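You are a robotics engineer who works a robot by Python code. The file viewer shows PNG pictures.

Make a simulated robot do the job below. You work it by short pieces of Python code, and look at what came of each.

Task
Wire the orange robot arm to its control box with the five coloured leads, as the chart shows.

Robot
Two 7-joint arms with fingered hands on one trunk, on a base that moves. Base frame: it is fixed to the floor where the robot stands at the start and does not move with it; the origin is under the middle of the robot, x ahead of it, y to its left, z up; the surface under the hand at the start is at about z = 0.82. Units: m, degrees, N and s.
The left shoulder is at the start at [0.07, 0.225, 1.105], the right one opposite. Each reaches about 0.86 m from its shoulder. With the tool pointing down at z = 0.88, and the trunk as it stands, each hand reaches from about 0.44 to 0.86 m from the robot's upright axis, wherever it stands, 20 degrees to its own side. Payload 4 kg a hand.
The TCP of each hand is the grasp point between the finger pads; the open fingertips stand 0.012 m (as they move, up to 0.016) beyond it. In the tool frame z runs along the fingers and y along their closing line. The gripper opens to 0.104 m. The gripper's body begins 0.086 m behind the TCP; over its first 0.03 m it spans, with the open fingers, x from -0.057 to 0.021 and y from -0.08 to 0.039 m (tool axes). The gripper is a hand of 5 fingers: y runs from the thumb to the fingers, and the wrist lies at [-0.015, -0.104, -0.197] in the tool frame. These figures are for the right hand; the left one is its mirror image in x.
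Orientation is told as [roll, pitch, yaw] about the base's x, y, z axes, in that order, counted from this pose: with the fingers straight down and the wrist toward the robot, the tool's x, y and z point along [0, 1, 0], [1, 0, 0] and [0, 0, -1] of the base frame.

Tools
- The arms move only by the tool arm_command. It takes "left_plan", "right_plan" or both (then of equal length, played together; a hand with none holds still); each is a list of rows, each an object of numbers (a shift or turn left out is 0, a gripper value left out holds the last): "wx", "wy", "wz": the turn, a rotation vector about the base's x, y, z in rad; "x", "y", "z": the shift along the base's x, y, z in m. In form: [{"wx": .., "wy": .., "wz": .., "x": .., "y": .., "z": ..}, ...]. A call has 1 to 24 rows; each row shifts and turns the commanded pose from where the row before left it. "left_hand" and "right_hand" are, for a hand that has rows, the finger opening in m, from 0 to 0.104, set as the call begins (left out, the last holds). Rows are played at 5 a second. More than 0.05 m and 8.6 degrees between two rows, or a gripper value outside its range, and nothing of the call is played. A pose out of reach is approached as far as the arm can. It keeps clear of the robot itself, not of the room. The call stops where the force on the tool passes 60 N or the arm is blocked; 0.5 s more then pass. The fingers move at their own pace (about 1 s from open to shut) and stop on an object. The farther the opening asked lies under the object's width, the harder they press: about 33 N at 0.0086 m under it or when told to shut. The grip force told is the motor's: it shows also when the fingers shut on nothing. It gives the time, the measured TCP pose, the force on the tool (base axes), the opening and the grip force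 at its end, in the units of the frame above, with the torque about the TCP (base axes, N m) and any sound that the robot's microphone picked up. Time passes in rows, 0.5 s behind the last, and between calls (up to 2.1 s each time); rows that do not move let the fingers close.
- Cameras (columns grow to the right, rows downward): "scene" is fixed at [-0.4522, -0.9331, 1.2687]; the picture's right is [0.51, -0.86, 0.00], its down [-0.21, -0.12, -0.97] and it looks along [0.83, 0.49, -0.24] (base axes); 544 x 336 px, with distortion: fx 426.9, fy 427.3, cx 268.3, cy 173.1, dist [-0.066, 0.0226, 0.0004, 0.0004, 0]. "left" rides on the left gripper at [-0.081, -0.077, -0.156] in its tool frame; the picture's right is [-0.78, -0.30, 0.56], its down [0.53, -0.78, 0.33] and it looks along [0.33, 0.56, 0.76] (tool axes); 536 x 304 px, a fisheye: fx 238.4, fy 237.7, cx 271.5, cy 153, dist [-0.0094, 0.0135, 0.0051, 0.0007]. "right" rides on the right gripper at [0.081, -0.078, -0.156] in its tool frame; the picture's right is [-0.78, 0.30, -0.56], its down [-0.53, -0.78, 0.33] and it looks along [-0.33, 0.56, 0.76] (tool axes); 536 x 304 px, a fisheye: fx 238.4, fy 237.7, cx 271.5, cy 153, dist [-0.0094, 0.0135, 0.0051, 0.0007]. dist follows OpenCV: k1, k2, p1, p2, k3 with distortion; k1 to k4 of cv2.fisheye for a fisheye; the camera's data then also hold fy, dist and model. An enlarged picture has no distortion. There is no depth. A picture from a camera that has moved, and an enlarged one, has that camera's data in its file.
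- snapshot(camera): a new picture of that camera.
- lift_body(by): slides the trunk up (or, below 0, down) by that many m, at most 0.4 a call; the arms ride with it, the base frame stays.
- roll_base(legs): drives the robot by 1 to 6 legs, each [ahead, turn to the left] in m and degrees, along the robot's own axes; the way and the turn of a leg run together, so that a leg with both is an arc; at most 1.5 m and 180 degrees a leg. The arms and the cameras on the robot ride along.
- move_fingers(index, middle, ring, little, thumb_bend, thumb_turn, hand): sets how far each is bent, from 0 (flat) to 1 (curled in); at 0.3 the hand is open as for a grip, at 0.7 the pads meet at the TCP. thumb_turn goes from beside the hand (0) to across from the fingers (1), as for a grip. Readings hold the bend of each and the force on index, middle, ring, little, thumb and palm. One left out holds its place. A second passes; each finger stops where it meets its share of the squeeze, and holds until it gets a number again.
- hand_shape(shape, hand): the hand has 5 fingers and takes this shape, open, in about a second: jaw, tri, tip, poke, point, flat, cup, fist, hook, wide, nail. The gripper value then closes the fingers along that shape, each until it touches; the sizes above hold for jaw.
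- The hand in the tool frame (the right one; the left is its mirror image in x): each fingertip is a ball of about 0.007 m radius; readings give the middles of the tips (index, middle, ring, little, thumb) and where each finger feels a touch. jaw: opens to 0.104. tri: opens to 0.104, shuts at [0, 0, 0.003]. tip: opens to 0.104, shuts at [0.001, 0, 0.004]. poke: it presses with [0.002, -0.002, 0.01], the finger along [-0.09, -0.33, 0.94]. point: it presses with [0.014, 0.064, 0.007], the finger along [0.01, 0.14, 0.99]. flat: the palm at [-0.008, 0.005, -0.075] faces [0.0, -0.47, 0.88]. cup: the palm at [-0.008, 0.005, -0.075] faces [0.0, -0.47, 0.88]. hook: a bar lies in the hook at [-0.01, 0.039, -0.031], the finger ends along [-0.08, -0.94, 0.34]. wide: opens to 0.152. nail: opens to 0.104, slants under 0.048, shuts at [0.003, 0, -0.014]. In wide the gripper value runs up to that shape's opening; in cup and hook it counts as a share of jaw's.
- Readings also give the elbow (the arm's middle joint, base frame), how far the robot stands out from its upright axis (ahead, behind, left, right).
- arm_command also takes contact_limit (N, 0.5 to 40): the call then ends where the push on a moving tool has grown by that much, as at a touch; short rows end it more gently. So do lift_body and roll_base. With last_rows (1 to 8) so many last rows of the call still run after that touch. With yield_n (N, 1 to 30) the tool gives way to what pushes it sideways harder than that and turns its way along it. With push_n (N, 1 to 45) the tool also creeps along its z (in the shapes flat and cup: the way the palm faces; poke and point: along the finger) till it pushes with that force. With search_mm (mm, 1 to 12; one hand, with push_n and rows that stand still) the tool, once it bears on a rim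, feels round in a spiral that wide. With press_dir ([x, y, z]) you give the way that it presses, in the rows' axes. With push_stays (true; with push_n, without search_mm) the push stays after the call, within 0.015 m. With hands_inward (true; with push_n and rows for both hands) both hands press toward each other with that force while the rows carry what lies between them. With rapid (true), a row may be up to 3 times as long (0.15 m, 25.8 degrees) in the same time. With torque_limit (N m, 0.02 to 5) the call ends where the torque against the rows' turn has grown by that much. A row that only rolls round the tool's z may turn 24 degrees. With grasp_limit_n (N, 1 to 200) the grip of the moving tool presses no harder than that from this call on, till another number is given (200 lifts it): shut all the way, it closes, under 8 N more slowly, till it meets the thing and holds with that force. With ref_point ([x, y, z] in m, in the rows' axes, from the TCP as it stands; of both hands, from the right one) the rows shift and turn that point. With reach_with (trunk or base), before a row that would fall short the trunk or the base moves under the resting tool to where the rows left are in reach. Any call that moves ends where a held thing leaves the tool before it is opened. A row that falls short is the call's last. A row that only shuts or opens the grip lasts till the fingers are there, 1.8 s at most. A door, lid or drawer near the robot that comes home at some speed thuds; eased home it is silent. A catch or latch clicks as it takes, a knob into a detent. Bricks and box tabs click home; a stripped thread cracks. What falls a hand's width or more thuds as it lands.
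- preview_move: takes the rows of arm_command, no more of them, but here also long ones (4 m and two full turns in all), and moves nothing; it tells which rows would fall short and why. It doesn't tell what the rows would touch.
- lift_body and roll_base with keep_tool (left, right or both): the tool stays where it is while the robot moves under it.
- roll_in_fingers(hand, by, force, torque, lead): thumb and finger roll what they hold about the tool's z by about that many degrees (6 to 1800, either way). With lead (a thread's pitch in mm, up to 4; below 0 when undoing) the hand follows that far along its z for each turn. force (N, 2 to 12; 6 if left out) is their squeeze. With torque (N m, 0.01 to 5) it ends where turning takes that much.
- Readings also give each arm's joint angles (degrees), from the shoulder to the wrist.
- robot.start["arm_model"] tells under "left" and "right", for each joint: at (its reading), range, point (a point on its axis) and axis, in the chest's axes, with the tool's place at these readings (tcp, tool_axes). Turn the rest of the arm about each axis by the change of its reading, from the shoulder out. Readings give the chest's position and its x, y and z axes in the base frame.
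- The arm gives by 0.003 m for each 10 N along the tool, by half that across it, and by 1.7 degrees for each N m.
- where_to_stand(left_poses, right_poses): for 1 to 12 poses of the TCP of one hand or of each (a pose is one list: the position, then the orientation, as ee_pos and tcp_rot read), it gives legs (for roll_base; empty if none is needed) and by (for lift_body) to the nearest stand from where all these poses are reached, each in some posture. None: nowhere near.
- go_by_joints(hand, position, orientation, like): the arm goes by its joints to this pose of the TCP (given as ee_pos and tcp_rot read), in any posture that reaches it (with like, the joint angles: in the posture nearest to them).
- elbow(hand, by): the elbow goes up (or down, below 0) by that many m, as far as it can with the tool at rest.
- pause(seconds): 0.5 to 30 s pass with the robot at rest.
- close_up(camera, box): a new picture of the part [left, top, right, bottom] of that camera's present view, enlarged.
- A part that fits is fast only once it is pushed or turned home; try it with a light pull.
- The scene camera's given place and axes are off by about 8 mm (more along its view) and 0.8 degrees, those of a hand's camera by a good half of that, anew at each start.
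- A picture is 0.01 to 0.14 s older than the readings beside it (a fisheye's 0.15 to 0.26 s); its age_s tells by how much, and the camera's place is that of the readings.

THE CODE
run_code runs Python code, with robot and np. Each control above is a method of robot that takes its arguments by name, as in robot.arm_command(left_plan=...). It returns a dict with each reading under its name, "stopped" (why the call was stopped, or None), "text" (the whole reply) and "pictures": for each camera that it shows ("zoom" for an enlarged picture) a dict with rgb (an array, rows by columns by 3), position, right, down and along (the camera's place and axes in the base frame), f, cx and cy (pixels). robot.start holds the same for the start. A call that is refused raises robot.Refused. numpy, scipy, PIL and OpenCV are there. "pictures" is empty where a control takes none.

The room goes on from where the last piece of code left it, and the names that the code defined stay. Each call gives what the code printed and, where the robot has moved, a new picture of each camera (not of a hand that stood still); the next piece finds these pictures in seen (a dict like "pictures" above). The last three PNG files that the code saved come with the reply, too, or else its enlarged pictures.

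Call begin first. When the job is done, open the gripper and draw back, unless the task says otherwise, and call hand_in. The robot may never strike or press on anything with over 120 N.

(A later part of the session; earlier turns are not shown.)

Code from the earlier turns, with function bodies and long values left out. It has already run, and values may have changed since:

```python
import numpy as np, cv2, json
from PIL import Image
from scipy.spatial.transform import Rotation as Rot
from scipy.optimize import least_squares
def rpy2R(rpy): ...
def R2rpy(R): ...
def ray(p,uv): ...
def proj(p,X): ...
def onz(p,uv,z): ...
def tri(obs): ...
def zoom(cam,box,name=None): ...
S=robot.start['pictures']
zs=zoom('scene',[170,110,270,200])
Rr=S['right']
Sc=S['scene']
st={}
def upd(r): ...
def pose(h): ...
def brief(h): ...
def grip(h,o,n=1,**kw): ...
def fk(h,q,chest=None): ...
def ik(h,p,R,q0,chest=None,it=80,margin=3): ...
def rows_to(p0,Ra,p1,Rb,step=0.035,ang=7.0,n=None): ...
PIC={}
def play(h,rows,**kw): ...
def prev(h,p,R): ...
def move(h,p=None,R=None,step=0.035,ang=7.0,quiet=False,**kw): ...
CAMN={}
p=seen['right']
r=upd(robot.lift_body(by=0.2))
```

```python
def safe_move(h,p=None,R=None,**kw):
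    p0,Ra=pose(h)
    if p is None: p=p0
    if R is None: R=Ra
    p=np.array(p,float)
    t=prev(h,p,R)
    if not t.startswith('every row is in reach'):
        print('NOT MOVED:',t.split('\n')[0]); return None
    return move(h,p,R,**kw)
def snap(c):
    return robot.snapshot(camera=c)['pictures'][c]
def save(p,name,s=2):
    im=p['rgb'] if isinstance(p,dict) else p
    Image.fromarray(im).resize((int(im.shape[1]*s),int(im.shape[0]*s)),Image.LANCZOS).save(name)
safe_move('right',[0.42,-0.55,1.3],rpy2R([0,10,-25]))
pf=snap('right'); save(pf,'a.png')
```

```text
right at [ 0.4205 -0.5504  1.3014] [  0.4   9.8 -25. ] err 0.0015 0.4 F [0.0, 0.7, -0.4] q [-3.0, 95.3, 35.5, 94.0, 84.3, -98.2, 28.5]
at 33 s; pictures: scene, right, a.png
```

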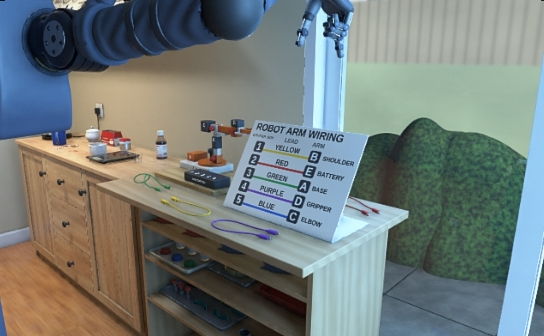

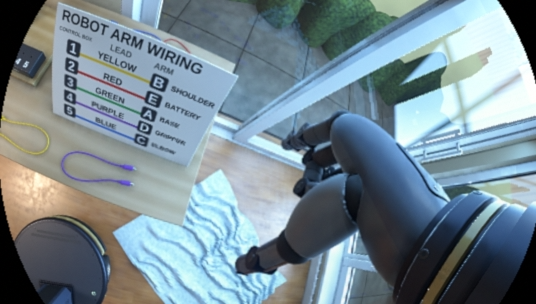

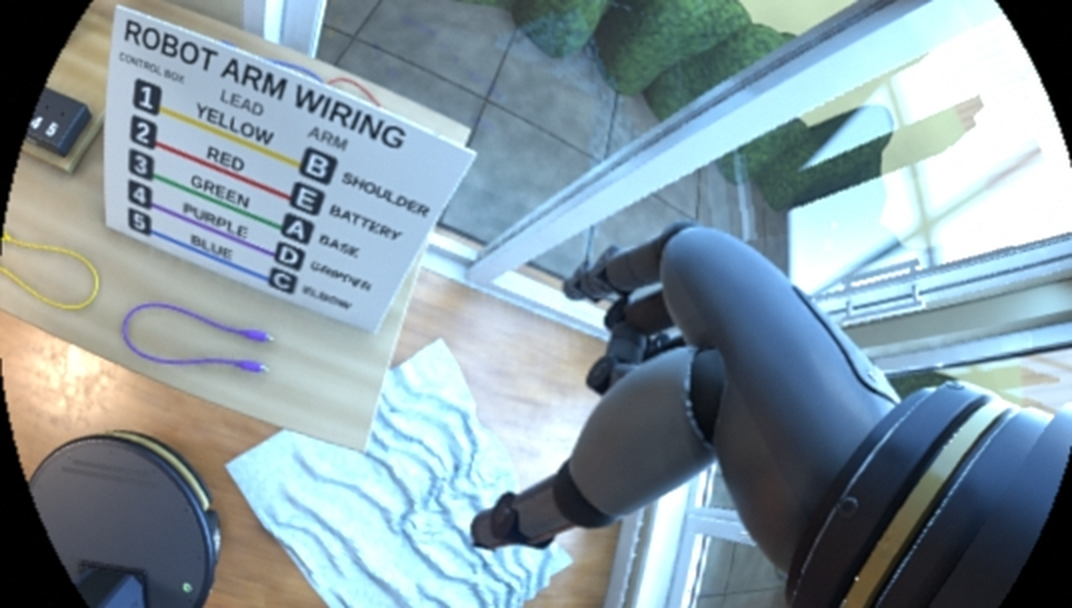

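```python
TH=np.radians(-12.2); RT=Rot.from_euler('z',TH).as_matrix()
def T(n,t,z): return RT@np.array([n,t,z],float)
def toT(p): return RT.T@np.array(p,float)
for n,uv in [('c1',(226,466)),('c2',(281,430)),('c3',(441,338)),('c4',(325,603)),('door1',(420,262)),('door2',(615,340)),('door3',(610,600))]:
    X=onz(pf,(uv[0]/2,uv[1]/2),0); print(n,X,toT(X))
print('tabFR',toT(onz(pf,(365/2,449/2),0.82)))
safe_move('right',[0.40,-0.30,1.2],rpy2R([0,0,25]))
safe_move('left',[0.62,0.22,1.15],rpy2R([0,0,0]))
pl=snap('left'); pr=snap('right')
c=proj(pl,[0.82,0.08,0.93]); zl2=zoom('left',[c[0]-110,max(0,c[1]-110),c[0]+110,max(0,c[1]-110)+220],'a.png')
c=proj(pr,[0.82,0.08,0.93]); print(c); zr2=zoom('right',[c[0]-75,max(0,c[1]-75),c[0]+75,max(0,c[1]-75)+150],'b.png')
```

```text
c1 [ 0.2002 -0.2563  0.    ] [ 0.2499 -0.2082  0.    ]
c2 [ 0.3232 -0.4198  0.    ] [ 0.4046 -0.3421  0.    ]
c3 [ 0.6552 -0.9057  0.    ] [ 0.8318 -0.7468  0.    ]
c4 [-0.2139 -0.5502  0.    ] [-0.0928 -0.5829  0.    ]
door1 [ 0.8983 -0.8131  0.    ] [ 1.0498 -0.6049  0.    ]
door2 [ 0.7217 -1.6111  0.    ] [ 1.0459 -1.4222  0.    ]
door3 [-0.337  -1.6166 -0.    ] [ 0.0122 -1.6513 -0.    ]
tabFR [ 0.4641 -0.4668  0.82  ]
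right at [ 0.3988 -0.2968  1.1968] [-0.7  0.4 25.2] err 0.0047 0.8 F [-0.4, -0.3, -0.6] q [-3.2, 90.6, 23.5, 134.1, 91.3, -70.0, 21.4]
left at [0.6204 0.2183 1.1505] [-0.1  0.   0. ] err 0.0018 0.1 F [0.1, -0.5, -0.3] q [67.7, 41.2, -50.4, 98.6, 49.0, -89.2, 42.2]
[232.2365  24.9732]
at 42 s; pictures: scene, right, left, a.png, b.png
```

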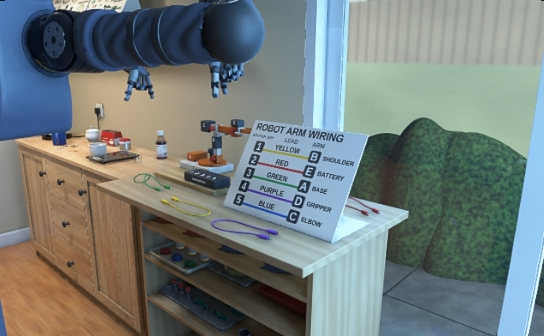

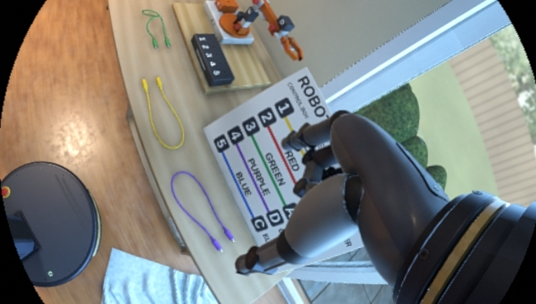

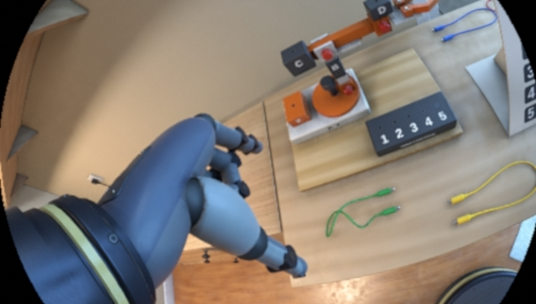

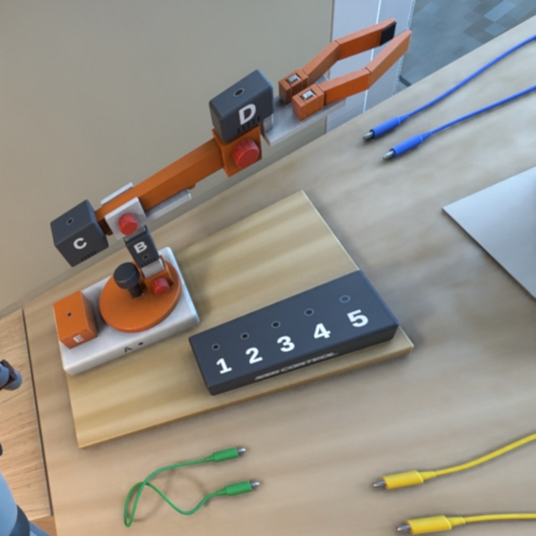

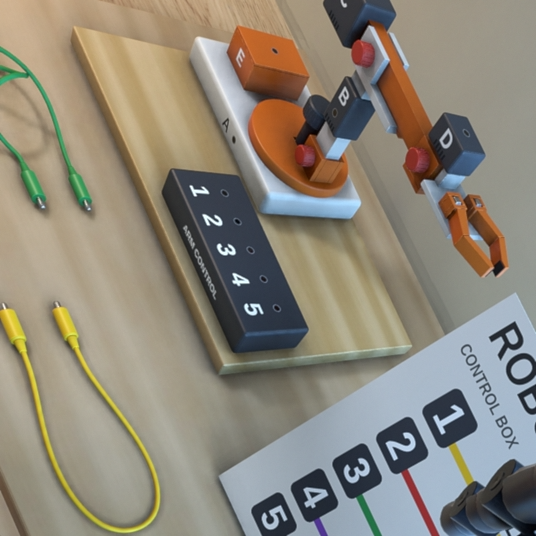

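```python
P={}
for n,a,b in [('s1',(215.5,347),(225,192.5)),('s2',(245,336),(237.5,221)),('s3',(276,324),(250.5,250)),('s4',(309,312),(263.5,279)),('s5',(345,299),(277,308)),
 ('D',(239,91),(466,133)),('E',(70,314),(275,51)),('A',(140,345),(234,140)),('B',(146,259),(336,110)),
 ('n1',(223,366),(199,190)),('n2',(254,355),(212,220)),('n3',(286,344),(226,250)),('n4',(322,332),(240,280)),('n5',(358,319),(254,310)),
 ('lD',(248,114),(446,140)),('lB',(141,248),(343,96)),
 ('boardFL',(79,443),(75,27)),('boardFR',(413,346),(224,368)),('boardBR',(302,190),(412,346)),('boxBL',(189,336),(231,172)),('boxBR',(361,268),(308,328)),('boxFL',(208,388),(171,169)),('boxFR',(400,326),(242,340)),
 ('griptip',(410,32),(487,275)),('g1tip',(246,450),(90,212)),('g2tip',(261,484),(43,210)),('y1tip',(372,485),(56,301)),('y2tip',(394,530),(3,303))]:
    X,e=tri([(zl2,a),(zr2,b)]); P[n]=X; print(n,X,toT(X),e)
P['C']=tri([(zl2,(70,220)),(zs,(226,42))])[0]; print(P['C'],toT(P['C']))
```

```text
s1 [0.7643 0.0887 0.8699] [0.7283 0.2482 0.8699] [array([-0.3, -3.3]), array([-4.1,  0.1])]
s2 [0.7565 0.0572 0.8697] [0.7274 0.2158 0.8697] [array([-0.3, -3.1]), array([-3.8,  0.2])]
s3 [0.7497 0.0258 0.8687] [0.7273 0.1837 0.8687] [array([-0.3, -2.9]), array([-3.4,  0.2])]
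s4 [ 0.7426 -0.0052  0.8675] [0.7269 0.1518 0.8675] [array([-0.3, -3.1]), array([-3.4,  0.3])]
s5 [ 0.7351 -0.0366  0.8672] [0.7262 0.1196 0.8672] [array([-0.2, -3.4]), array([-3.7,  0.4])]
D [ 0.8652 -0.0293  1.057 ] [0.8519 0.1542 1.057 ] [array([-0.7, -4.6]), array([-3.6,  1.8])]
E [0.9209 0.219  0.8994] [0.8538 0.4087 0.8994] [array([-0.6, -2.8]), array([-3.9,  0.6])]
A [0.8398 0.1609 0.8492] [0.7868 0.3348 0.8492] [array([-0.4, -3.5]), array([-4.8,  0.2])]
B [0.8739 0.0961 0.9512] [0.8338 0.2787 0.9512] [array([-1. , -5.3]), array([-6.1,  1.5])]
n1 [0.7378 0.0953 0.8705] [0.701  0.2491 0.8705] [array([-0.2, -3. ]), array([-3.8, -0.1])]
n2 [0.7303 0.0634 0.8698] [0.7004 0.2163 0.8698] [array([-0.2, -2.7]), array([-3.3,  0. ])]
n3 [0.7238 0.0322 0.8682] [0.7006 0.1844 0.8682] [array([-0.2, -3.1]), array([-3.7,  0.1])]
n4 [0.7158 0.0001 0.8683] [0.6996 0.1514 0.8683] [array([-0.3, -3.5]), array([-4. ,  0.2])]
n5 [ 0.7099 -0.0308  0.8665] [0.7004 0.1199 0.8665] [array([-0.3, -3.7]), array([-4. ,  0.3])]
lD [ 0.8484 -0.0251  1.0464] [0.8345 0.1547 1.0464] [array([-0.8, -5.3]), array([-4.3,  2. ])]
lB [0.8745 0.0958 0.9683] [0.8345 0.2784 0.9683] [array([-0.8, -3.8]), array([-4.3,  1.3])]
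boardFL [0.7582 0.3073 0.8408] [0.6761 0.4606 0.8408] [array([ 0. , -0.7]), array([-1.1, -0.3])]
boardFR [ 0.6707 -0.0579  0.8284] [0.6678 0.0851 0.8284] [array([-0.2, -2.6]), array([-2.9,  0.1])]
boardBR [ 0.9151 -0.1165  0.8279] [0.9191 0.0796 0.8279] [array([-0.3, -2.7]), array([-2.8,  0.7])]
boxBL [0.7907 0.1069 0.8723] [0.7503 0.2716 0.8723] [array([0.1, 0.3]), array([ 0.4, -0.1])]
boxBR [ 0.7544 -0.0664  0.8678] [0.7514 0.0945 0.8678] [array([-0.2, -2.3]), array([-2.4,  0.4])]
boxFL [0.7247 0.1221 0.8691] [0.6825 0.2724 0.8691] [array([-0.2, -3.4]), array([-4.6, -0.3])]
boxFR [ 0.6846 -0.0512  0.859 ] [0.68   0.0946 0.859 ] [array([-0.2, -2.3]), array([-2.4,  0.2])]
griptip [ 0.8294 -0.1395  1.021 ] [0.8401 0.0389 1.021 ] [array([-0. , -1.5]), array([-1.1,  0.4])]
g1tip [0.6542 0.1266 0.8224] [0.6127 0.262  0.8224] [array([-0.1, -2.9]), array([-4. , -0.7])]
g2tip [0.6144 0.1347 0.8239] [0.572  0.2615 0.8239] [array([-0.1, -2.5]), array([-3.5, -0.7])]
y1tip [0.5732 0.0519 0.8216] [0.5493 0.1718 0.8216] [array([-0.2, -2.6]), array([-3.3, -0.5])]
y2tip [0.5338 0.0623 0.8203] [0.5086 0.1738 0.8203] [array([-0.3, -3.2]), array([-4.1, -0.8])]
[0.8827 0.1426 1.0536] [0.8327 0.3259 1.0536]
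at 42 s; pictures: none, as the robot has not moved
```

```python
OBS={}
def addbox(name,n,t,z):
    c=T((n[0]+n[1])/2,(t[0]+t[1])/2,(z[0]+z[1])/2); OBS[name]=(c,RT,np.array([n[1]-n[0],t[1]-t[0],z[1]-z[0]])/2)
addbox('table',(0.455,1.0),(-0.47,0.6),(0.0,0.82))
addbox('cab',(0.55,1.0),(0.6,2.0),(0.0,0.82))
addbox('board',(0.668,0.925),(0.08,0.462),(0.82,0.836))
addbox('box',(0.68,0.752),(0.094,0.273),(0.83,0.872))
addbox('wbase',(0.787,0.905),(0.245,0.435),(0.83,0.865))
addbox('turn',(0.795,0.895),(0.25,0.36),(0.86,0.88))
addbox('batt',(0.815,0.89),(0.385,0.432),(0.86,0.902))
addbox('col',(0.83,0.875),(0.258,0.30),(0.86,1.0))
addbox('knob',(0.835,0.87),(0.30,0.33),(0.86,0.935))
addbox('toparm',(0.815,0.88),(0.035,0.35),(0.995,1.035))
addbox('Cm',(0.828,0.875),(0.303,0.352),(1.0,1.056))
addbox('Dm',(0.83,0.875),(0.13,0.178),(1.0,1.058))
addbox('wall',(1.03,1.3),(-2,2),(0,2.5))
addbox('chartbase',(0.62,0.815),(-0.425,-0.008),(0.82,0.825))
a=np.array([0.62,0,0.82]); b=np.array([0.767,0,1.092]); u=(b-a)/np.linalg.norm(b-a)
Rch=RT@np.array([np.cross([0,1,0],u),[0,1,0],u]).T
OBS['chart']=(RT@((a+b)/2+[0,-0.217,0]),Rch,np.array([0.003,0.209,np.linalg.norm(b-a)/2]))
addbox('bottle',(0.85,0.97),(0.72,0.85),(0.82,0.97))
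addbox('shelf',(0.72,1.03),(0.55,2),(1.3,1.8))
def hand_spheres(h,op=0.02):
    w=op/2+0.005
    s=[(0,w,0.003,.007),(0,w+.005,-0.008,.008),(0,w+.009,-0.019,.010),(0.003,w/2+0.03,-0.04,.011),(0.008,0.036,-0.068,.014),
       (0,-w,0.003,.007),(0,-w-.005,-0.008,.008),(0,-w-.009,-0.019,.011),(0,-w/2-0.026,-0.05,.012),(0,-0.038,-0.08,.018),
       (-0.009,0.0,-0.033,.009),(-0.009,0.022,-0.033,.01),(-0.027,0.0,-0.042,.009),(-0.027,0.022,-0.04,.01),(-0.044,0.0,-0.05,.009),(-0.046,0.028,-0.05,.011),(-0.046,0.03,-0.075,.012),
       (-0.017,0.005,-0.09,.036),(-0.015,-0.03,-0.115,.042),(-0.015,-0.06,-0.14,.042),(-0.015,-0.104,-0.197,.05),(0.087,-0.088,-0.169,.03),(0.045,-0.085,-0.165,.02)]
    s=np.array(s)
    if h=='left': s[:,0]*=-1
    return s
def sdf(X,skip=()):
    best=np.full(len(X),9.); who=np.zeros(len(X),int); names=[k for k in OBS if k not in skip]
    for i,k in enumerate(names):
        c,R,hs=OBS[k]; q=np.abs((X-c)@R)-hs
        d=np.linalg.norm(np.maximum(q,0),axis=1)+np.minimum(q.max(1),0)
        m=d<best; best[m]=d[m]; who[m]=i
    return best,[names[i] for i in who]
def hand_pts(h,p,R,op=0.02):
    s=hand_spheres(h,op); return s[:,:3]@R.T+p,s[:,3]
def arm_pts(o):
    X=[];r=[]
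    for f in np.linspace(0,1,7): X.append(o[1]+(o[3]-o[1])*f); r.append(0.065)
    for f in np.linspace(0.12,0.9,8): X.append(o[3]+(o[5]-o[3])*f); r.append(0.058-0.012*f)
    return np.array(X),np.array(r)
def hclear(h,p,R,op=0.02,skip=(),first=0):
    X,r=hand_pts(h,p,R,op); d,w=sdf(X,skip); d=d-r; d[:first]=9; i=d.argmin(); return round(float(d[i]),4),w[i],int(i)
def aclear(o,skip=()):
    X,r=arm_pts(o); d,w=sdf(X,skip); d=d-r; i=d.argmin(); return round(float(d[i]),4),w[i],int(i)
def draw(p,extra=None,boxes=True):
    im=p['rgb'].copy()
    if boxes:
      for k,(c,R,hs) in OBS.items():
        if k in('wall',): continue
        for ax in range(3):
            for s1 in(-1,1):
                for s2 in(-1,1):
                    pts=[]
                    for f in np.linspace(-1,1,12):
                        v=np.zeros(3); v[ax]=f; v[(ax+1)%3]=s1; v[(ax+2)%3]=s2
                        X=c+R@(v*hs)
                        if (X-p['position'])@p['along']>0.05: pts.append(proj(p,X))
                    if len(pts)>1: cv2.polylines(im,[np.int32(np.clip(pts,-3000,3000))],False,(0,255,0),1)
    if extra:
        for X,r in zip(*extra):
            dd=(X-p['position'])@p['along']
            if dd>0.05: cv2.circle(im,tuple(np.int32(proj(p,X))),int(r*p['f']/dd),(255,0,0),1)
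    return im
save(draw(zr2),'a.png',1.3); save(draw(zl2),'b.png',1.3)
ex=[hand_pts(h,*pose(h),0.1) for h in('left','right')]+[arm_pts(fk(h,st[h+'_joint angles'])[2]) for h in('left','right')]
ex=(np.vstack([e[0] for e in ex]),np.hstack([e[1] for e in ex]))
sc=snap('scene'); save(draw(sc,ex),'c.png',2)
```

```text
at 44 s; pictures: a.png, b.png, c.png
```

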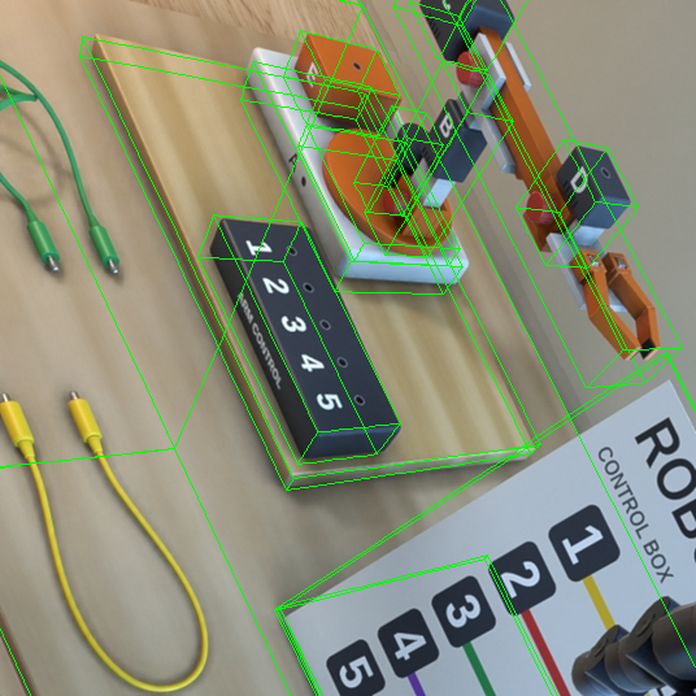

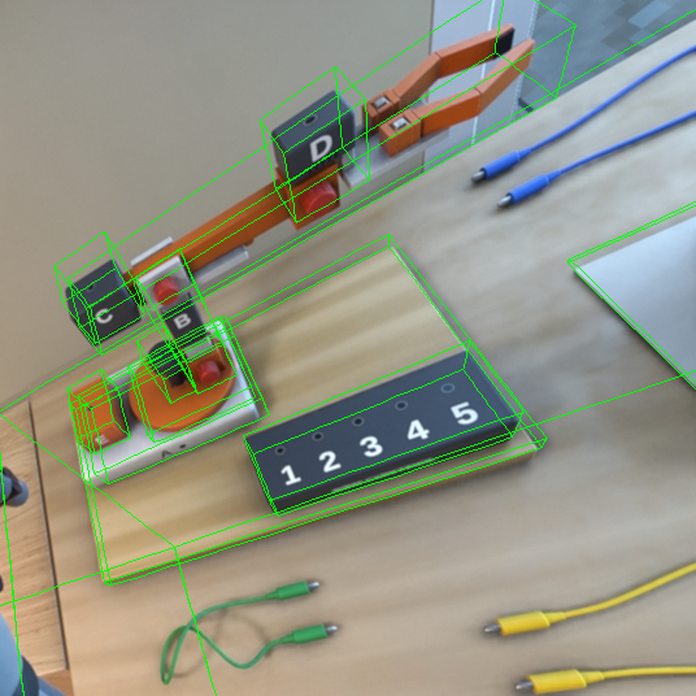

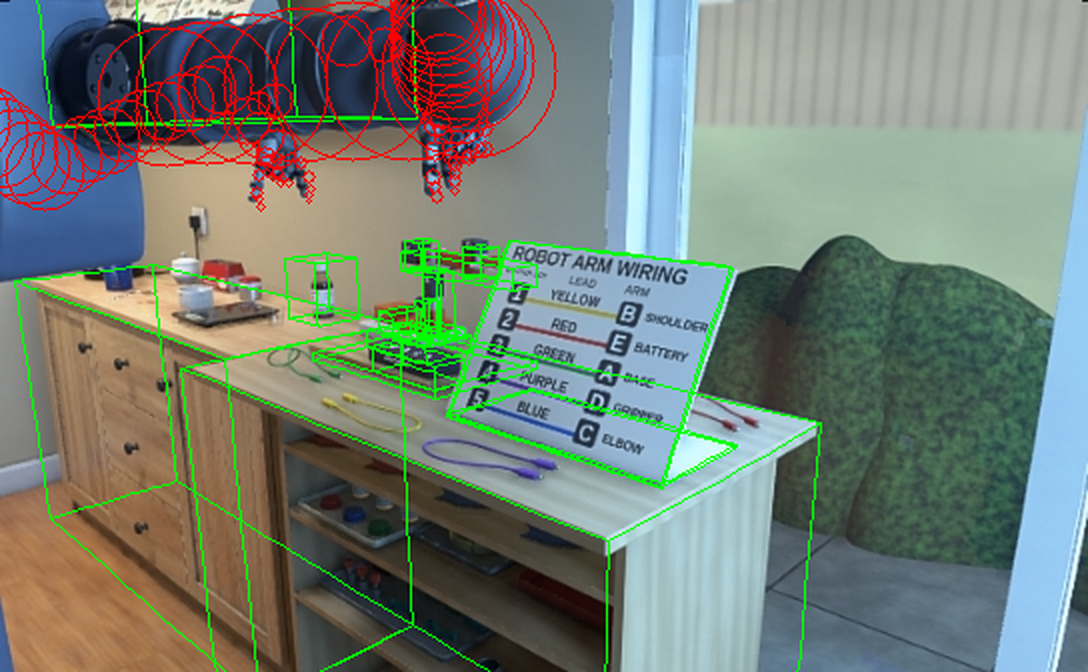

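```python
def other(h): return 'left' if h=='right' else 'right'
def body_pts(h):
    X1,r1=hand_pts(h,*pose(h),st[h+'_opening']); X2,r2=arm_pts(fk(h,st[h+'_joint angles'])[2]); return np.vstack([X1,X2]),np.r_[r1,r2]
def check(h,p,R,op=None,start=None,first=0,skip=()):
    if start is None: p0,Ra=pose(h); q=np.array(st[h+'_joint angles'],float)
    else: p0,Ra,q=start
    if op is None: op=st[h+'_opening']
    w=Rot.from_matrix(R@Ra.T).as_rotvec(); n=int(max(2,np.linalg.norm(p-p0)/0.015,np.linalg.norm(w)/0.08))
    Xo,ro=body_pts(other(h)); hc=(9,);ac=(9,);oc=9;em=0
    for f in np.linspace(0,1,n+1)[1:]:
        pp=p0+(p-p0)*f; RR=Rot.from_rotvec(w*f).as_matrix()@Ra
        q,e=ik(h,pp,RR,q,margin=0); em=max(em,e); o=fk(h,q)[2]
        hc=min(hc,hclear(h,pp,RR,op,skip,first)); ac=min(ac,aclear(o,skip))
        X1,r1=hand_pts(h,pp,RR,op); X2,r2=arm_pts(o); X=np.vstack([X1,X2]); r=np.r_[r1,r2]
        oc=min(oc,(np.linalg.norm(X[:,None]-Xo[None],axis=2)-r[:,None]-ro[None]).min())
    return dict(hand=hc,arm=ac,oth=round(float(oc),3),ik=round(float(em),4),q=np.round(q))
def go(h,p=None,R=None,hm=0.015,am=0.03,om=0.02,first=0,skip=(),**kw):
    p0,Ra=pose(h)
    p=p0 if p is None else np.array(p,float); R=Ra if R is None else R
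    c=check(h,p,R,first=first,skip=skip)
    if c['hand'][0]<hm or c['arm'][0]<am or c['oth']<om:
        print('NOT MOVED (clearance):',c); return None
    return safe_move(h,p,R,**kw)
def campose(h,X,uv,dist,R):
    t,Rc=CAMN[h]; pp=dict(S[h]); Rw=R@Rc; pp.update(position=np.zeros(3),right=Rw[:,0],down=Rw[:,1],along=Rw[:,2])
    o,d=ray(pp,uv); return X-d*dist-R@t
def zoomat(cam,X,w,name=None,base=None):
    if base is None: base=snap(cam)
    c=proj(base,X); H,W=base['rgb'].shape[:2]
    x0=int(np.clip(round(c[0]-w/2),0,W-w)); y0=int(np.clip(round(c[1]-w/2),0,H-w))
    z=zoom(cam,[x0,y0,x0+w,y0+w],name); z['cam']=cam
    z['Rcam']=np.array([base['right'],base['down'],base['along']]).T
    if cam!='scene': z['tool']=pose(cam)
    return z
CAL={'left':[],'right':[]}
def calrun(h,specs):
    for rpy,uv,dist in specs:
        R=rpy2R(rpy); p=campose(h,P['n3'],uv,dist,R)
        if go(h,p,R,hm=0.03,quiet=True) is None: print('skip',rpy,p); continue
        upd(robot.pause(seconds=0.6)); b=snap(h)
        CAL[h].append([zoomat(h,P['n3'],150,base=b),zoomat(h,P['n1'],60,base=b),zoomat(h,P['n3'],60,base=b),zoomat(h,P['n5'],60,base=b)])
        print('ok',rpy,p)
go('right',[0.40,-0.36,1.2],rpy2R([0,0,10]))
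calrun('left',[([0,0,0],(380,120),0.38),([0,0,-30],(350,100),0.33),([0,-10,-60],(340,110),0.33),([0,-20,-30],(380,180),0.30),([-20,-20,-10],(350,150),0.30),([0,-25,10],(400,150),0.30),([15,-10,-20],(380,100),0.3),([0,0,-90],(270,60),0.34),([0,10,-45],(280,50),0.32)])
th=[cv2.resize(c[0]['rgb'],(268,268)) for c in CAL['left']]
while len(th)%3: th.append(th[0]*0)
save(np.vstack([np.hstack(th[i:i+3]) for i in range(0,len(th),3)]),'a.png',1)
```

```text
right at [ 0.399  -0.3607  1.201 ] [0.  0.  9.8] err 0.0016 0.2 F [0.0, 0.2, -0.2] q [-5.2, 76.5, 33.9, 131.8, 81.7, -87.1, 25.5]
ok [0, 0, 0] [0.623  0.1572 1.0454]
ok [0, 0, -30] [0.6731 0.1771 0.9792]
ok [0, -10, -60] [0.7279 0.1868 0.9602]
ok [0, -20, -30] [0.7171 0.1244 0.99  ]
ok [-20, -20, -10] [0.6617 0.1432 0.9289]
ok [0, -25, 10] [0.6309 0.1344 0.9716]
ok [15, -10, -20] [0.6638 0.1609 0.9782]
NOT MOVED: left hand would fall short: row 1 (row 1: the arm is stretched; short by 0.05 m and 24.0 degrees; no clear posture reaches the last pose from here; it does with the base 0.2 m ahead and 0.0 to the left; with reach_with the robot looks for a place from which the rows are in reach)
skip [0, 0, -90] [0.7679 0.2312 0.9074]
ok [0, 10, -45] [0.6438 0.2039 0.9266]
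at 97 s; pictures: scene, right, left, a.png
```

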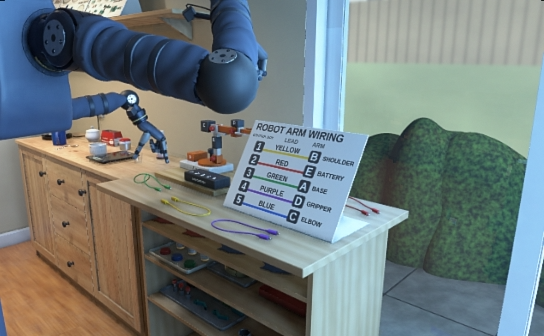

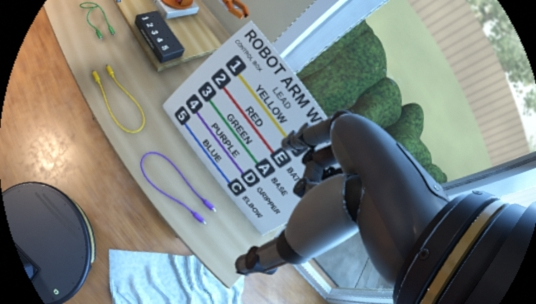

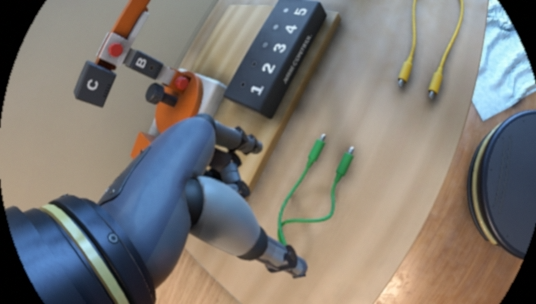

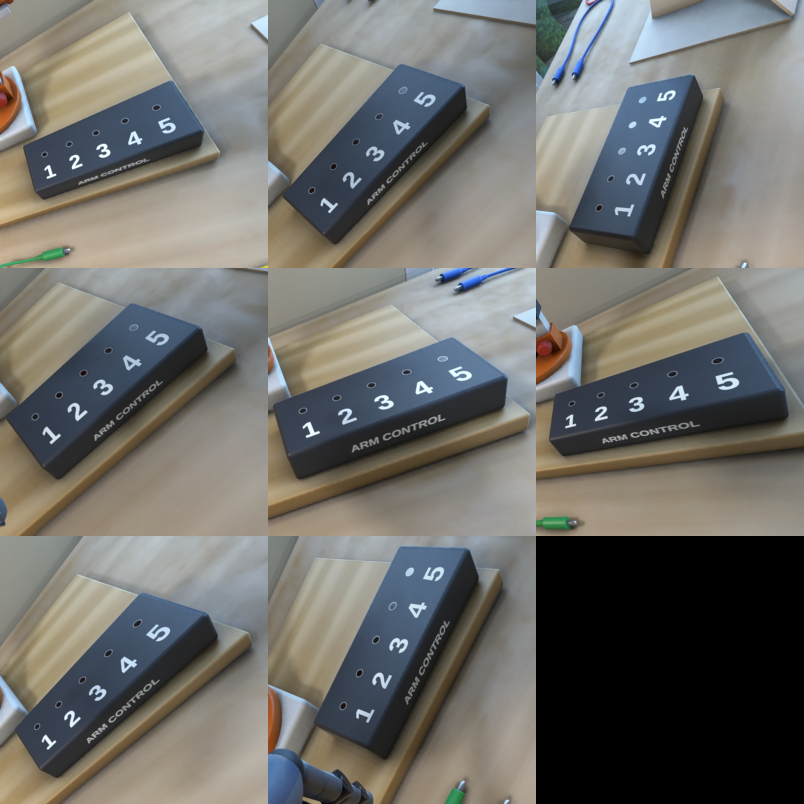

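```python
go('left',[0.58,0.36,1.1],rpy2R([0,0,-10]))
go('right',[0.48,-0.2,1.15],rpy2R([0,0,20]))
calrun('right',[([0,0,20],(170,90),0.40),([0,0,40],(185,90),0.35),([0,-10,60],(200,110),0.35),([0,-20,30],(160,170),0.33),([20,-20,20],(190,150),0.32),([0,-25,5],(140,150),0.32),([-15,-10,30],(160,100),0.33),([0,10,45],(250,50),0.36),([0,-30,50],(170,200),0.33)])
th=[cv2.resize(c[0]['rgb'],(268,268)) for c in CAL['right']]
while len(th)%3: th.append(th[0]*0)
save(np.vstack([np.hstack(th[i:i+3]) for i in range(0,len(th),3)]),'a.png',1)
```

```text
left at [0.5798 0.36   1.101 ] [  0.1  -0.3 -10.3] err 0.0010 0.4 F [-0.8, 0.0, 0.5] q [41.8, 55.6, -24.2, 99.9, 58.4, -78.8, 12.8]
right at [ 0.4802 -0.2012  1.1498] [-0.2 -0.2 19.7] err 0.0012 0.4 F [-0.5, 0.2, -0.7] q [-36.2, 128.9, 34.2, 127.5, 76.1, -39.3, 58.2]
NOT MOVED (clearance): {'hand': (0.0288, 'chart', 0), 'arm': (0.224, 'chart', 14), 'oth': 0.32, 'ik': 0.0169, 'q': array([-66., 147.,  42.,  94.,  74., -25.,  56.])}
skip [0, 0, 20] [ 0.635  -0.1545  1.0374]
NOT MOVED (clearance): {'hand': (-0.0105, 'chart', 15), 'arm': (0.1941, 'chart', 14), 'oth': 0.32, 'ik': 0.0878, 'q': array([-66., 147.,  35.,  88., 121., -10.,  -7.])}
skip [0, 0, 40] [ 0.7005 -0.1427  0.9919]
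NOT MOVED (clearance): {'hand': (-0.0211, 'chart', 18), 'arm': (0.1909, 'chart', 14), 'oth': 0.32, 'ik': 0.1226, 'q': array([-66., 147.,  35.,  86., 164., -11., -64.])}
skip [0, -10, 60] [ 0.725  -0.1339  0.9771]
NOT MOVED: right hand would fall short: row 1 (row 1: joint 1, 2 at its end (1 is at the shoulder); short by 0.099 m and 8.0 degrees; another posture of the arm reaches the last pose; with reach_with the robot looks for a place from which the rows are in reach)
skip [0, -20, 30] [ 0.7009 -0.0806  1.0098]
NOT MOVED (clearance): {'hand': (-0.0112, 'chart', 16), 'arm': (0.2139, 'chart', 14), 'oth': 0.32, 'ik': 0.1132, 'q': array([-66., 147.,  28., 100., -36., -17., 172.])}
skip [20, -20, 20] [ 0.6741 -0.1     0.944 ]
NOT MOVED: right hand would fall short: row 1 (row 1: joint 1, 2 at its end (1 is at the shoulder); short by 0.094 m and 11.0 degrees; another posture of the arm reaches the last pose; with reach_with the robot looks for a place from which the rows are in reach)
skip [0, -25, 5] [ 0.6497 -0.0971  0.9882]
NOT MOVED (clearance): {'hand': (0.0297, 'chart', 15), 'arm': (0.2341, 'chart', 14), 'oth': 0.317, 'ik': 0.0746, 'q': array([-66., 147.,  39., 101.,  28., -24.,  85.])}
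skip [-15, -10, 30] [ 0.6728 -0.1141  1.0034]
NOT MOVED (clearance): {'hand': (-0.01, 'chart', 15), 'arm': (0.1973, 'chart', 14), 'oth': 0.32, 'ik': 0.0732, 'q': array([-66., 147.,  33.,  91., 120., -17., -10.])}
skip [0, 10, 45] [ 0.6392 -0.1618  0.9639]
NOT MOVED: right hand would fall short: row 1 (row 1: joint 1, 2 at its end (1 is at the shoulder); short by 0.108 m and 15.0 degrees; another posture of the arm reaches the last pose; with reach_with the robot looks for a place from which the rows are in reach)
skip [0, -30, 50] [ 0.7143 -0.0635  1.0135]
Traceback (most recent call last):
  File "code14", line 7, in <module>
    save(np.vstack([np.hstack(th[i:i+3]) for i in range(0,len(th),3)]),'a.png',1)
         ~~~~~~~~~^^^^^^^^^^^^^^^^^^^^^^^^^^^^^^^^^^^^^^^^^^^^^^^^^^^^
ValueError: need at least one array to concatenate
at 110 s; pictures: scene, right, left
```

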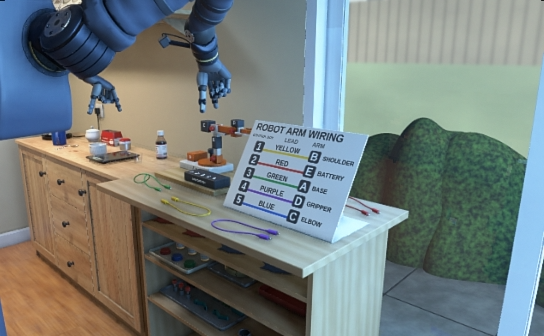

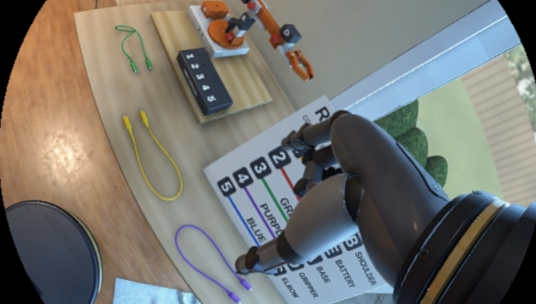

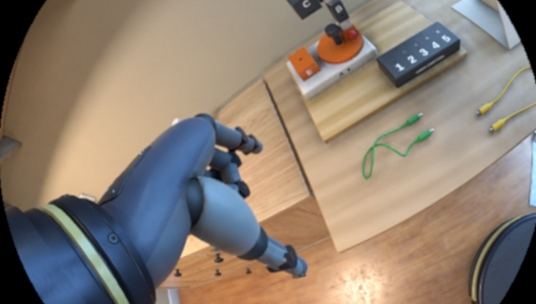

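```python
print(st['right_elbow'])
p,R,o,a=fk('right',st['left_joint angles']); print(p,R2rpy(R))
go('right',[0.52,-0.28,1.15],rpy2R([0,0,10]))
r=upd(robot.elbow(hand='right',by=-0.3)); print(r['stopped'],st['right_elbow'],st['right_joint angles'])
```

```text
[0.2109, -0.4732, 1.4698]
[ 0.5799 -0.3602  1.0993] [-0.1595 -0.1985 10.3501]
right at [ 0.5198 -0.2783  1.1505] [ 0.1 -0.3 10.5] err 0.0018 0.6 F [0.4, -0.1, 0.2] q [-34.0, 123.1, 28.7, 118.5, 80.8, -40.2, 49.5]
None [0.1973, -0.5266, 1.3601] [-63.6, 110.8, 66.6, 118.6, 73.6, -58.3, 44.5]
at 116 s; pictures: scene, right
```

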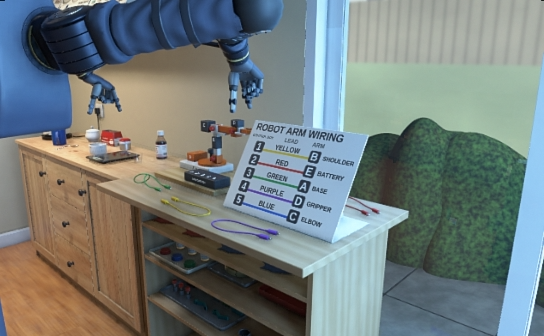

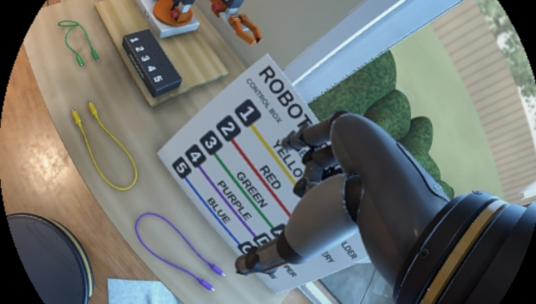

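```python
go('right',[0.47,-0.33,1.2],rpy2R([0,0,10]))
def gbj(h,p,R,like):
    r=upd(robot.go_by_joints(hand=h,position=[float(v) for v in p],orientation=[float(v) for v in R2rpy(R)],like=[float(v) for v in like]))
    print('gbj',r['stopped'],st[h+'_ee_pos'],st[h+'_tcp_rot'],st[h+'_joint angles']); return r
q,e=ik('right',np.array([0.47,-0.33,1.2]),rpy2R([0,0,10]),st['left_joint angles']); print(q,e)
gbj('right',[0.47,-0.33,1.2],rpy2R([0,0,10]),q)
go('right',[0.5,-0.15,1.1],rpy2R([0,0,20]))
calrun('right',[([0,0,15],(170,70),0.42),([0,0,30],(150,80),0.40),([0,-20,30],(160,170),0.33),([0,-25,5],(140,150),0.32),([-15,-10,30],(150,100),0.35),([0,-30,50],(170,200),0.33),([15,-30,20],(170,190),0.33),([-10,-15,60],(150,150),0.38),([0,-15,-10],(170,90),0.36)])
```

```text
right at [ 0.4702 -0.3286  1.2   ] [ 0.3  0.  10.2] err 0.0014 0.4 F [0.2, 0.5, -0.6] q [-46.5, 98.7, 60.8, 122.7, 83.5, -66.6, 33.3]
[ 41.8272  67.1643 -14.0187 122.8837  71.377  -92.1125  27.8981] 0.00010907178496355798
gbj None [0.4696, -0.3294, 1.1997] [0.0, 0.0, 9.9] [41.7, 67.0, -13.7, 122.9, 71.3, -92.4, 27.9]
right at [ 0.5009 -0.1511  1.0997] [ 0.   0.1 19.8] err 0.0015 0.2 F [0.3, -0.3, -0.2] q [46.4, 40.5, -38.9, 123.6, 46.5, -92.7, 35.6]
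ok [0, 0, 15] [ 0.5948 -0.1763  1.034 ]
NOT MOVED (clearance): {'hand': (-0.0103, 'chart', 13), 'arm': (0.1423, 'chart', 14), 'oth': 0.32, 'ik': 0.0, 'q': array([ 57.,  28., -42.,  70.,  55., -69.,  -6.])}
skip [0, 0, 30] [ 0.6943 -0.1944  1.0339]
NOT MOVED (clearance): {'hand': (0.0237, 'chart', 15), 'arm': (0.1547, 'chart', 14), 'oth': 0.32, 'ik': 0.0, 'q': array([ 47.,  23., -45.,  79.,  40., -45.,   8.])}
skip [0, -20, 30] [ 0.7009 -0.0806  1.0098]
ok [0, -25, 5] [ 0.6497 -0.0971  0.9882]
ok [-15, -10, 30] [ 0.6725 -0.1258  1.0249]
ok [0, -30, 50] [ 0.7143 -0.0635  1.0135]
NOT MOVED (clearance): {'hand': (0.0103, 'chart', 15), 'arm': (0.1138, 'chart', 14), 'oth': 0.32, 'ik': 0.0001, 'q': array([ 38.,  28., -43.,  81.,  45., -27.,  12.])}
skip [15, -30, 20] [ 0.6854 -0.0892  0.9872]
NOT MOVED (clearance): {'hand': (0.0112, 'chart', 5), 'arm': (0.1072, 'chart', 14), 'oth': 0.32, 'ik': 0.0, 'q': array([ 66.,  23., -55.,  57.,  83., -51., -45.])}
skip [-10, -15, 60] [ 0.739  -0.1022  1.0633]
ok [0, -15, -10] [ 0.5462 -0.0773  0.9681]
at 157 s; pictures: scene, right, 177_zoom.png, 178_zoom.png, 179_zoom.png
```

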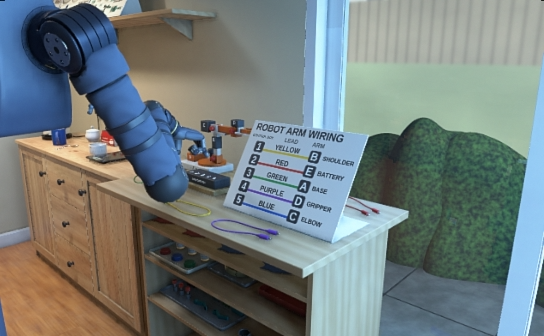

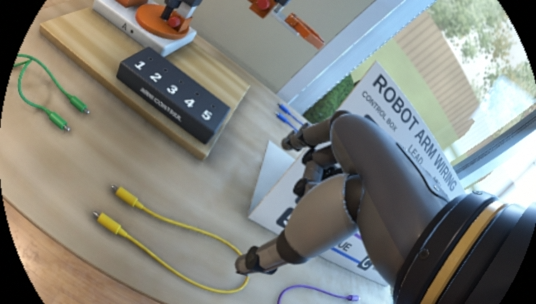

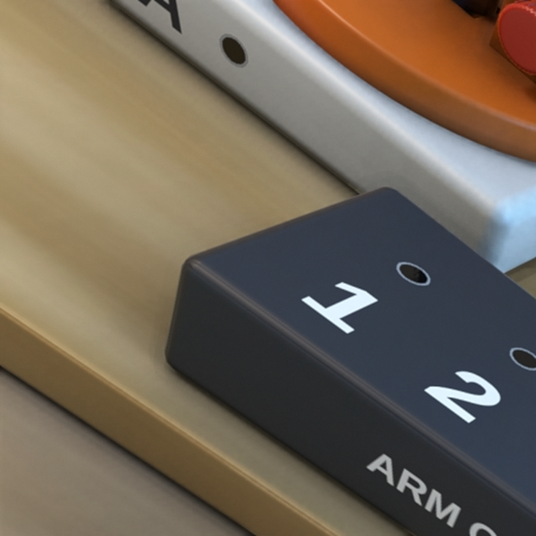

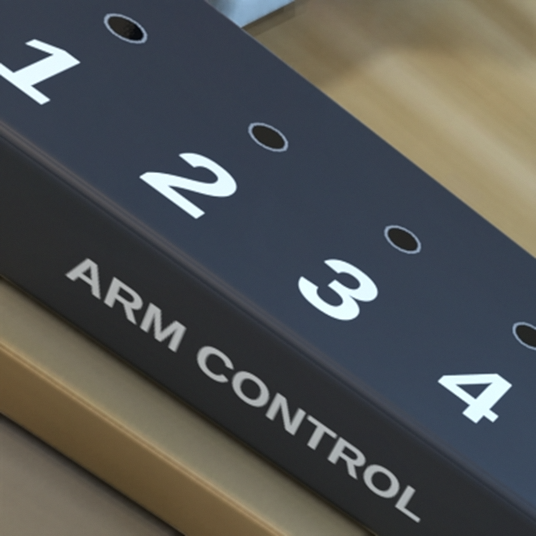

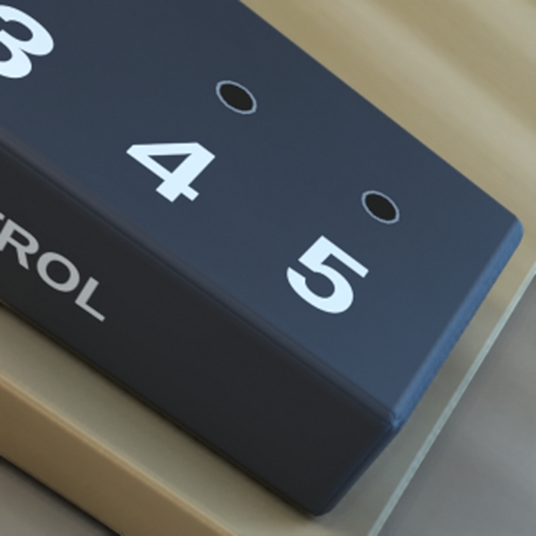

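```python
print(st['right_elbow'],toT(st['right_elbow']),st['right_joint angles'],aclear(fk('right',st['right_joint angles'])[2]))
def numeral(z,X,maxd=60):
    g=z['rgb'].astype(float).min(2); c=proj(z,X)
    if not(20<c[0]<516 and 20<c[1]<516): return None
    sc=z['f']/np.linalg.norm(X-z['position'])
    r=int(0.012*sc); x0,y0=max(0,int(c[0])-r),max(0,int(c[1])-r)
    w=g[y0:int(c[1])+r,x0:int(c[0])+r]
    th=(np.percentile(w,30)+np.percentile(w,98))/2
    n,lab,stt,cen=cv2.connectedComponentsWithStats((g>th).astype(np.uint8))
    best=None
    for i in range(1,n):
        a=stt[i,4]/sc**2*1e6; d=np.linalg.norm(cen[i]-c)/sc
        if 25<a<200 and d<0.012 and stt[i,0]>0 and stt[i,1]>0 and stt[i,0]+stt[i,2]<536 and stt[i,1]+stt[i,3]<536:
            if best is None or d<best[0]: best=(d,cen[i])
    return None if best is None else best[1]
calobs=[]
for h in CAL:
    for vi,v in enumerate(CAL[h]):
        for z,ks in zip(v[1:],[(1,2),(2,3,4),(4,5)]):
            for k in ks:
                uv=numeral(z,P['n%d'%k])
                if uv is not None: calobs.append((h,vi,z,k,uv))
print(len(calobs))
HE={'left':np.zeros(6),'right':np.zeros(6),'scene':np.zeros(6)}
def corr(z,he=None):
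    cam=z['cam']; he=HE[cam] if he is None else he
    Rc=z['Rcam']; dR=Rc@Rot.from_rotvec(he[3:]).as_matrix()@Rc.T
    q=dict(z); q['position']=z['position']+Rc@he[:3]
    for k in('right','down','along'): q[k]=dR@z[k]
    return q
def res(x,ob):
    he={'left':x[:6],'right':x[6:12]}; pts=x[12:27].reshape(5,3); out=[]
    for h,vi,z,k,uv in ob:
        q=corr(z,he[h]); out.append((proj(q,pts[k-1])-uv)/z['f']*np.linalg.norm(pts[k-1]-z['position'])*1000)
    return np.r_[np.ravel(out),x[:3]/0.004*0.7,x[3:6]/0.008*0.7,x[6:9]/0.004*0.7,x[9:12]/0.008*0.7]
x0=np.r_[np.zeros(12),np.ravel([P['n%d'%k] for k in range(1,6)])]
s=least_squares(res,x0,args=(calobs,),loss='soft_l1',x_scale=0.001)
print(s.x[:6],s.x[6:12]); print([toT(p) for p in s.x[12:].reshape(5,3)])
rr=s.fun[:-12].reshape(-1,2)
for h in CAL:
    for vi in range(len(CAL[h])):
        m=[i for i,o in enumerate(calobs) if o[0]==h and o[1]==vi]; print(h,vi,len(m),rr[m].mean(0),rr[m].std(0))
save(CAL['right'][0][0],'a.png',0.5)
```

```text
[0.2075, -0.2878, 1.0173] [ 0.2636 -0.2375  1.0173] [23.1, 13.6, -44.3, 109.7, -16.4, -86.4, 53.9] (0.2083, 'table', 6)
86
[ 0.0038 -0.0031 -0.0066 -0.003  -0.0044  0.0011] [-0.0044  0.0014 -0.0006 -0.0004  0.007  -0.0079]
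[array([0.6983, 0.2431, 0.8712]), array([0.6978, 0.211 , 0.8715]), array([0.6974, 0.1783, 0.8716]), array([0.6966, 0.1462, 0.8716]), array([0.6963, 0.1151, 0.8715])]
left 0 6 [-0.0838  0.3564] [0.0628 0.0647]
left 1 7 [-0.4368  0.7281] [0.13   0.1034]
left 2 7 [-0.0769 -1.5284] [0.1884 0.2358]
left 3 7 [-0.2854 -0.0724] [0.0677 0.1805]
left 4 6 [ 0.2164 -0.2624] [0.0378 0.1014]
left 5 5 [0.6792 0.5471] [0.1699 0.0858]
left 6 6 [ 0.3143 -0.285 ] [0.1588 0.0551]
left 7 7 [0.0182 0.0863] [0.32   0.0674]
right 0 7 [0.2872 0.34  ] [0.0523 0.0572]
right 1 7 [0.1133 0.5866] [0.0616 0.1018]
right 2 7 [ 0.3954 -0.2338] [0.1106 0.1157]
right 3 7 [ 0.0086 -0.2364] [0.0659 0.1303]
right 4 7 [-1.4446 -0.4243] [0.527  0.2616]
at 157 s; pictures: a.png
```

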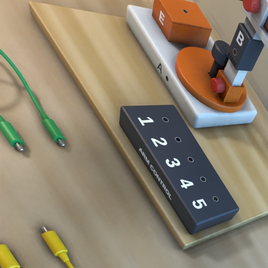

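```python
HE['left']=s.x[:6].copy(); HE['right']=s.x[6:12].copy()
for k in range(5): P['n%d'%(k+1)]=s.x[12+3*k:15+3*k].copy()
def Z(cam,X,w,name=None,base=None): return corr(zoomat(cam,X,w,name,base))
def full(cam):
    b=dict(snap(cam)); b['cam']=cam; b['Rcam']=np.array([b['right'],b['down'],b['along']]).T
    if cam!='scene': b['tool']=pose(cam)
    return corr(b)
go('left',[0.56,0.25,0.98],rpy2R([0,0,-20]))
upd(robot.pause(seconds=0.6))
Xy=T(0.53,0.148,0.825)
za=Z('right',Xy,70,'a.png'); zb=Z('left',Xy,70,'b.png')
```

```text
left at [0.5582 0.2504 0.9778] [ -0.3   0.1 -19.6] err 0.0029 0.5 F [0.2, -0.3, -0.3] q [30.4, 46.4, -32.8, 104.4, 46.2, -67.6, 15.1]
at 165 s; pictures: scene, left, a.png, b.png
```

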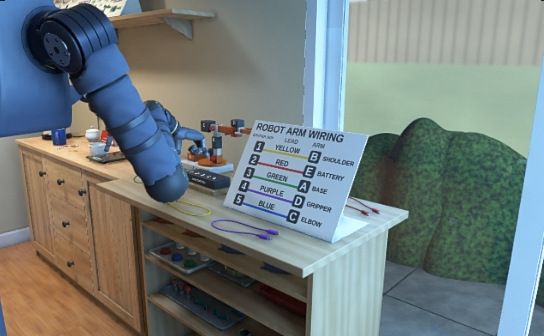

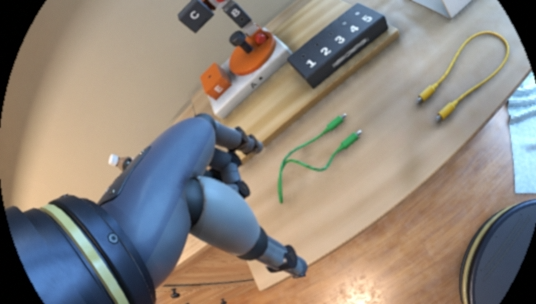

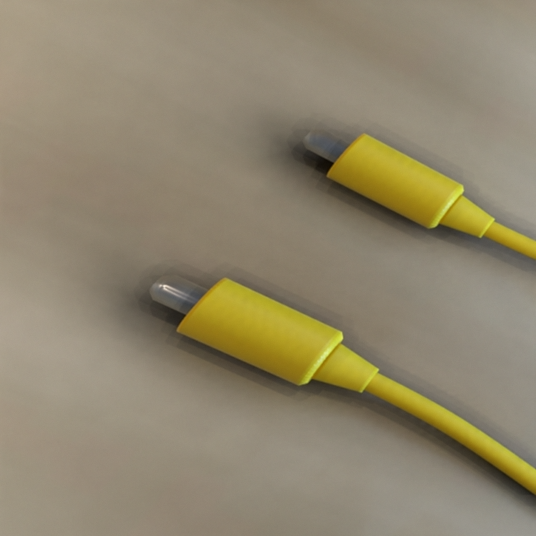

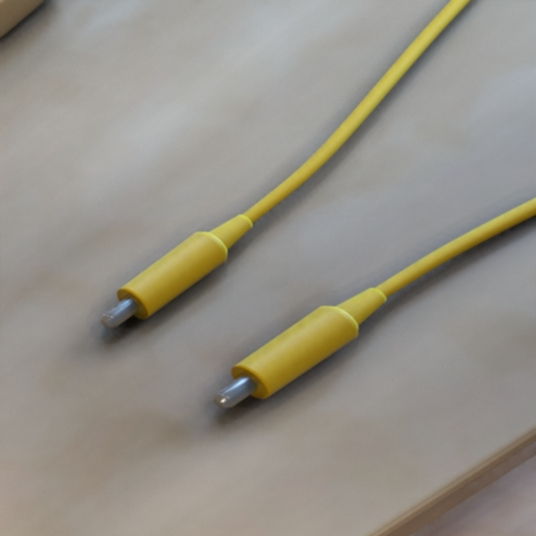

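```python
for nm,pts in [('y2',[((152,290),(218,402)),((200,306),(248,381)),((322,358),(338,324)),((371,380),(379,296))]),('y1',[((304,140),(105,322)),((345,156),(131,304)),((448,206),(212,247)),((488,227),(246,222))])]:
    Xs=[]
    for a,b in pts:
        X,e=tri([(za,a),(zb,b)]); Xs.append(X); print(nm,X,toT(X),e)
    print(np.linalg.norm(np.diff(Xs,axis=0),axis=1))
    d=np.linalg.norm(Xs[1]-za['position'])/za['f']; print('mm/px',d*1000)
print(np.hypot(223-177,278-331))
```

```text
y2 [0.5298 0.0541 0.8224] [0.5064 0.1648 0.8224] [array([-1.9,  2.5]), array([-2. , -1.3])]
y2 [0.5282 0.0454 0.8227] [0.5067 0.156  0.8227] [array([-3.2,  4.4]), array([-3.3, -2.2])]
y2 [0.5224 0.0209 0.8217] [0.5062 0.1309 0.8217] [array([-5.2,  7.9]), array([-6. , -3.9])]
y2 [0.5197 0.0104 0.8226] [0.5058 0.12   0.8226] [array([-5.1,  8.1]), array([-6.3, -4. ])]
[0.0089 0.0251 0.0109]
mm/px 0.291064617853141
y1 [0.569  0.045  0.8228] [0.5466 0.1642 0.8228] [array([-1. ,  1.4]), array([-1.3, -0.9])]
y1 [0.5678 0.0361 0.8218] [0.5473 0.1553 0.8218] [array([-2.7,  3.7]), array([-2.8, -2.2])]
y1 [0.5617 0.0115 0.8225] [0.5466 0.13   0.8225] [array([-4.2,  6.1]), array([-4.7, -3.7])]
y1 [0.5592 0.0014 0.8227] [0.5463 0.1195 0.8227] [array([-4.,  6.]), array([-4.7, -3.6])]
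[0.009  0.0253 0.0105]
mm/px 0.30539447064772585
70.178344238091
at 165 s; pictures: none, as the robot has not moved
```

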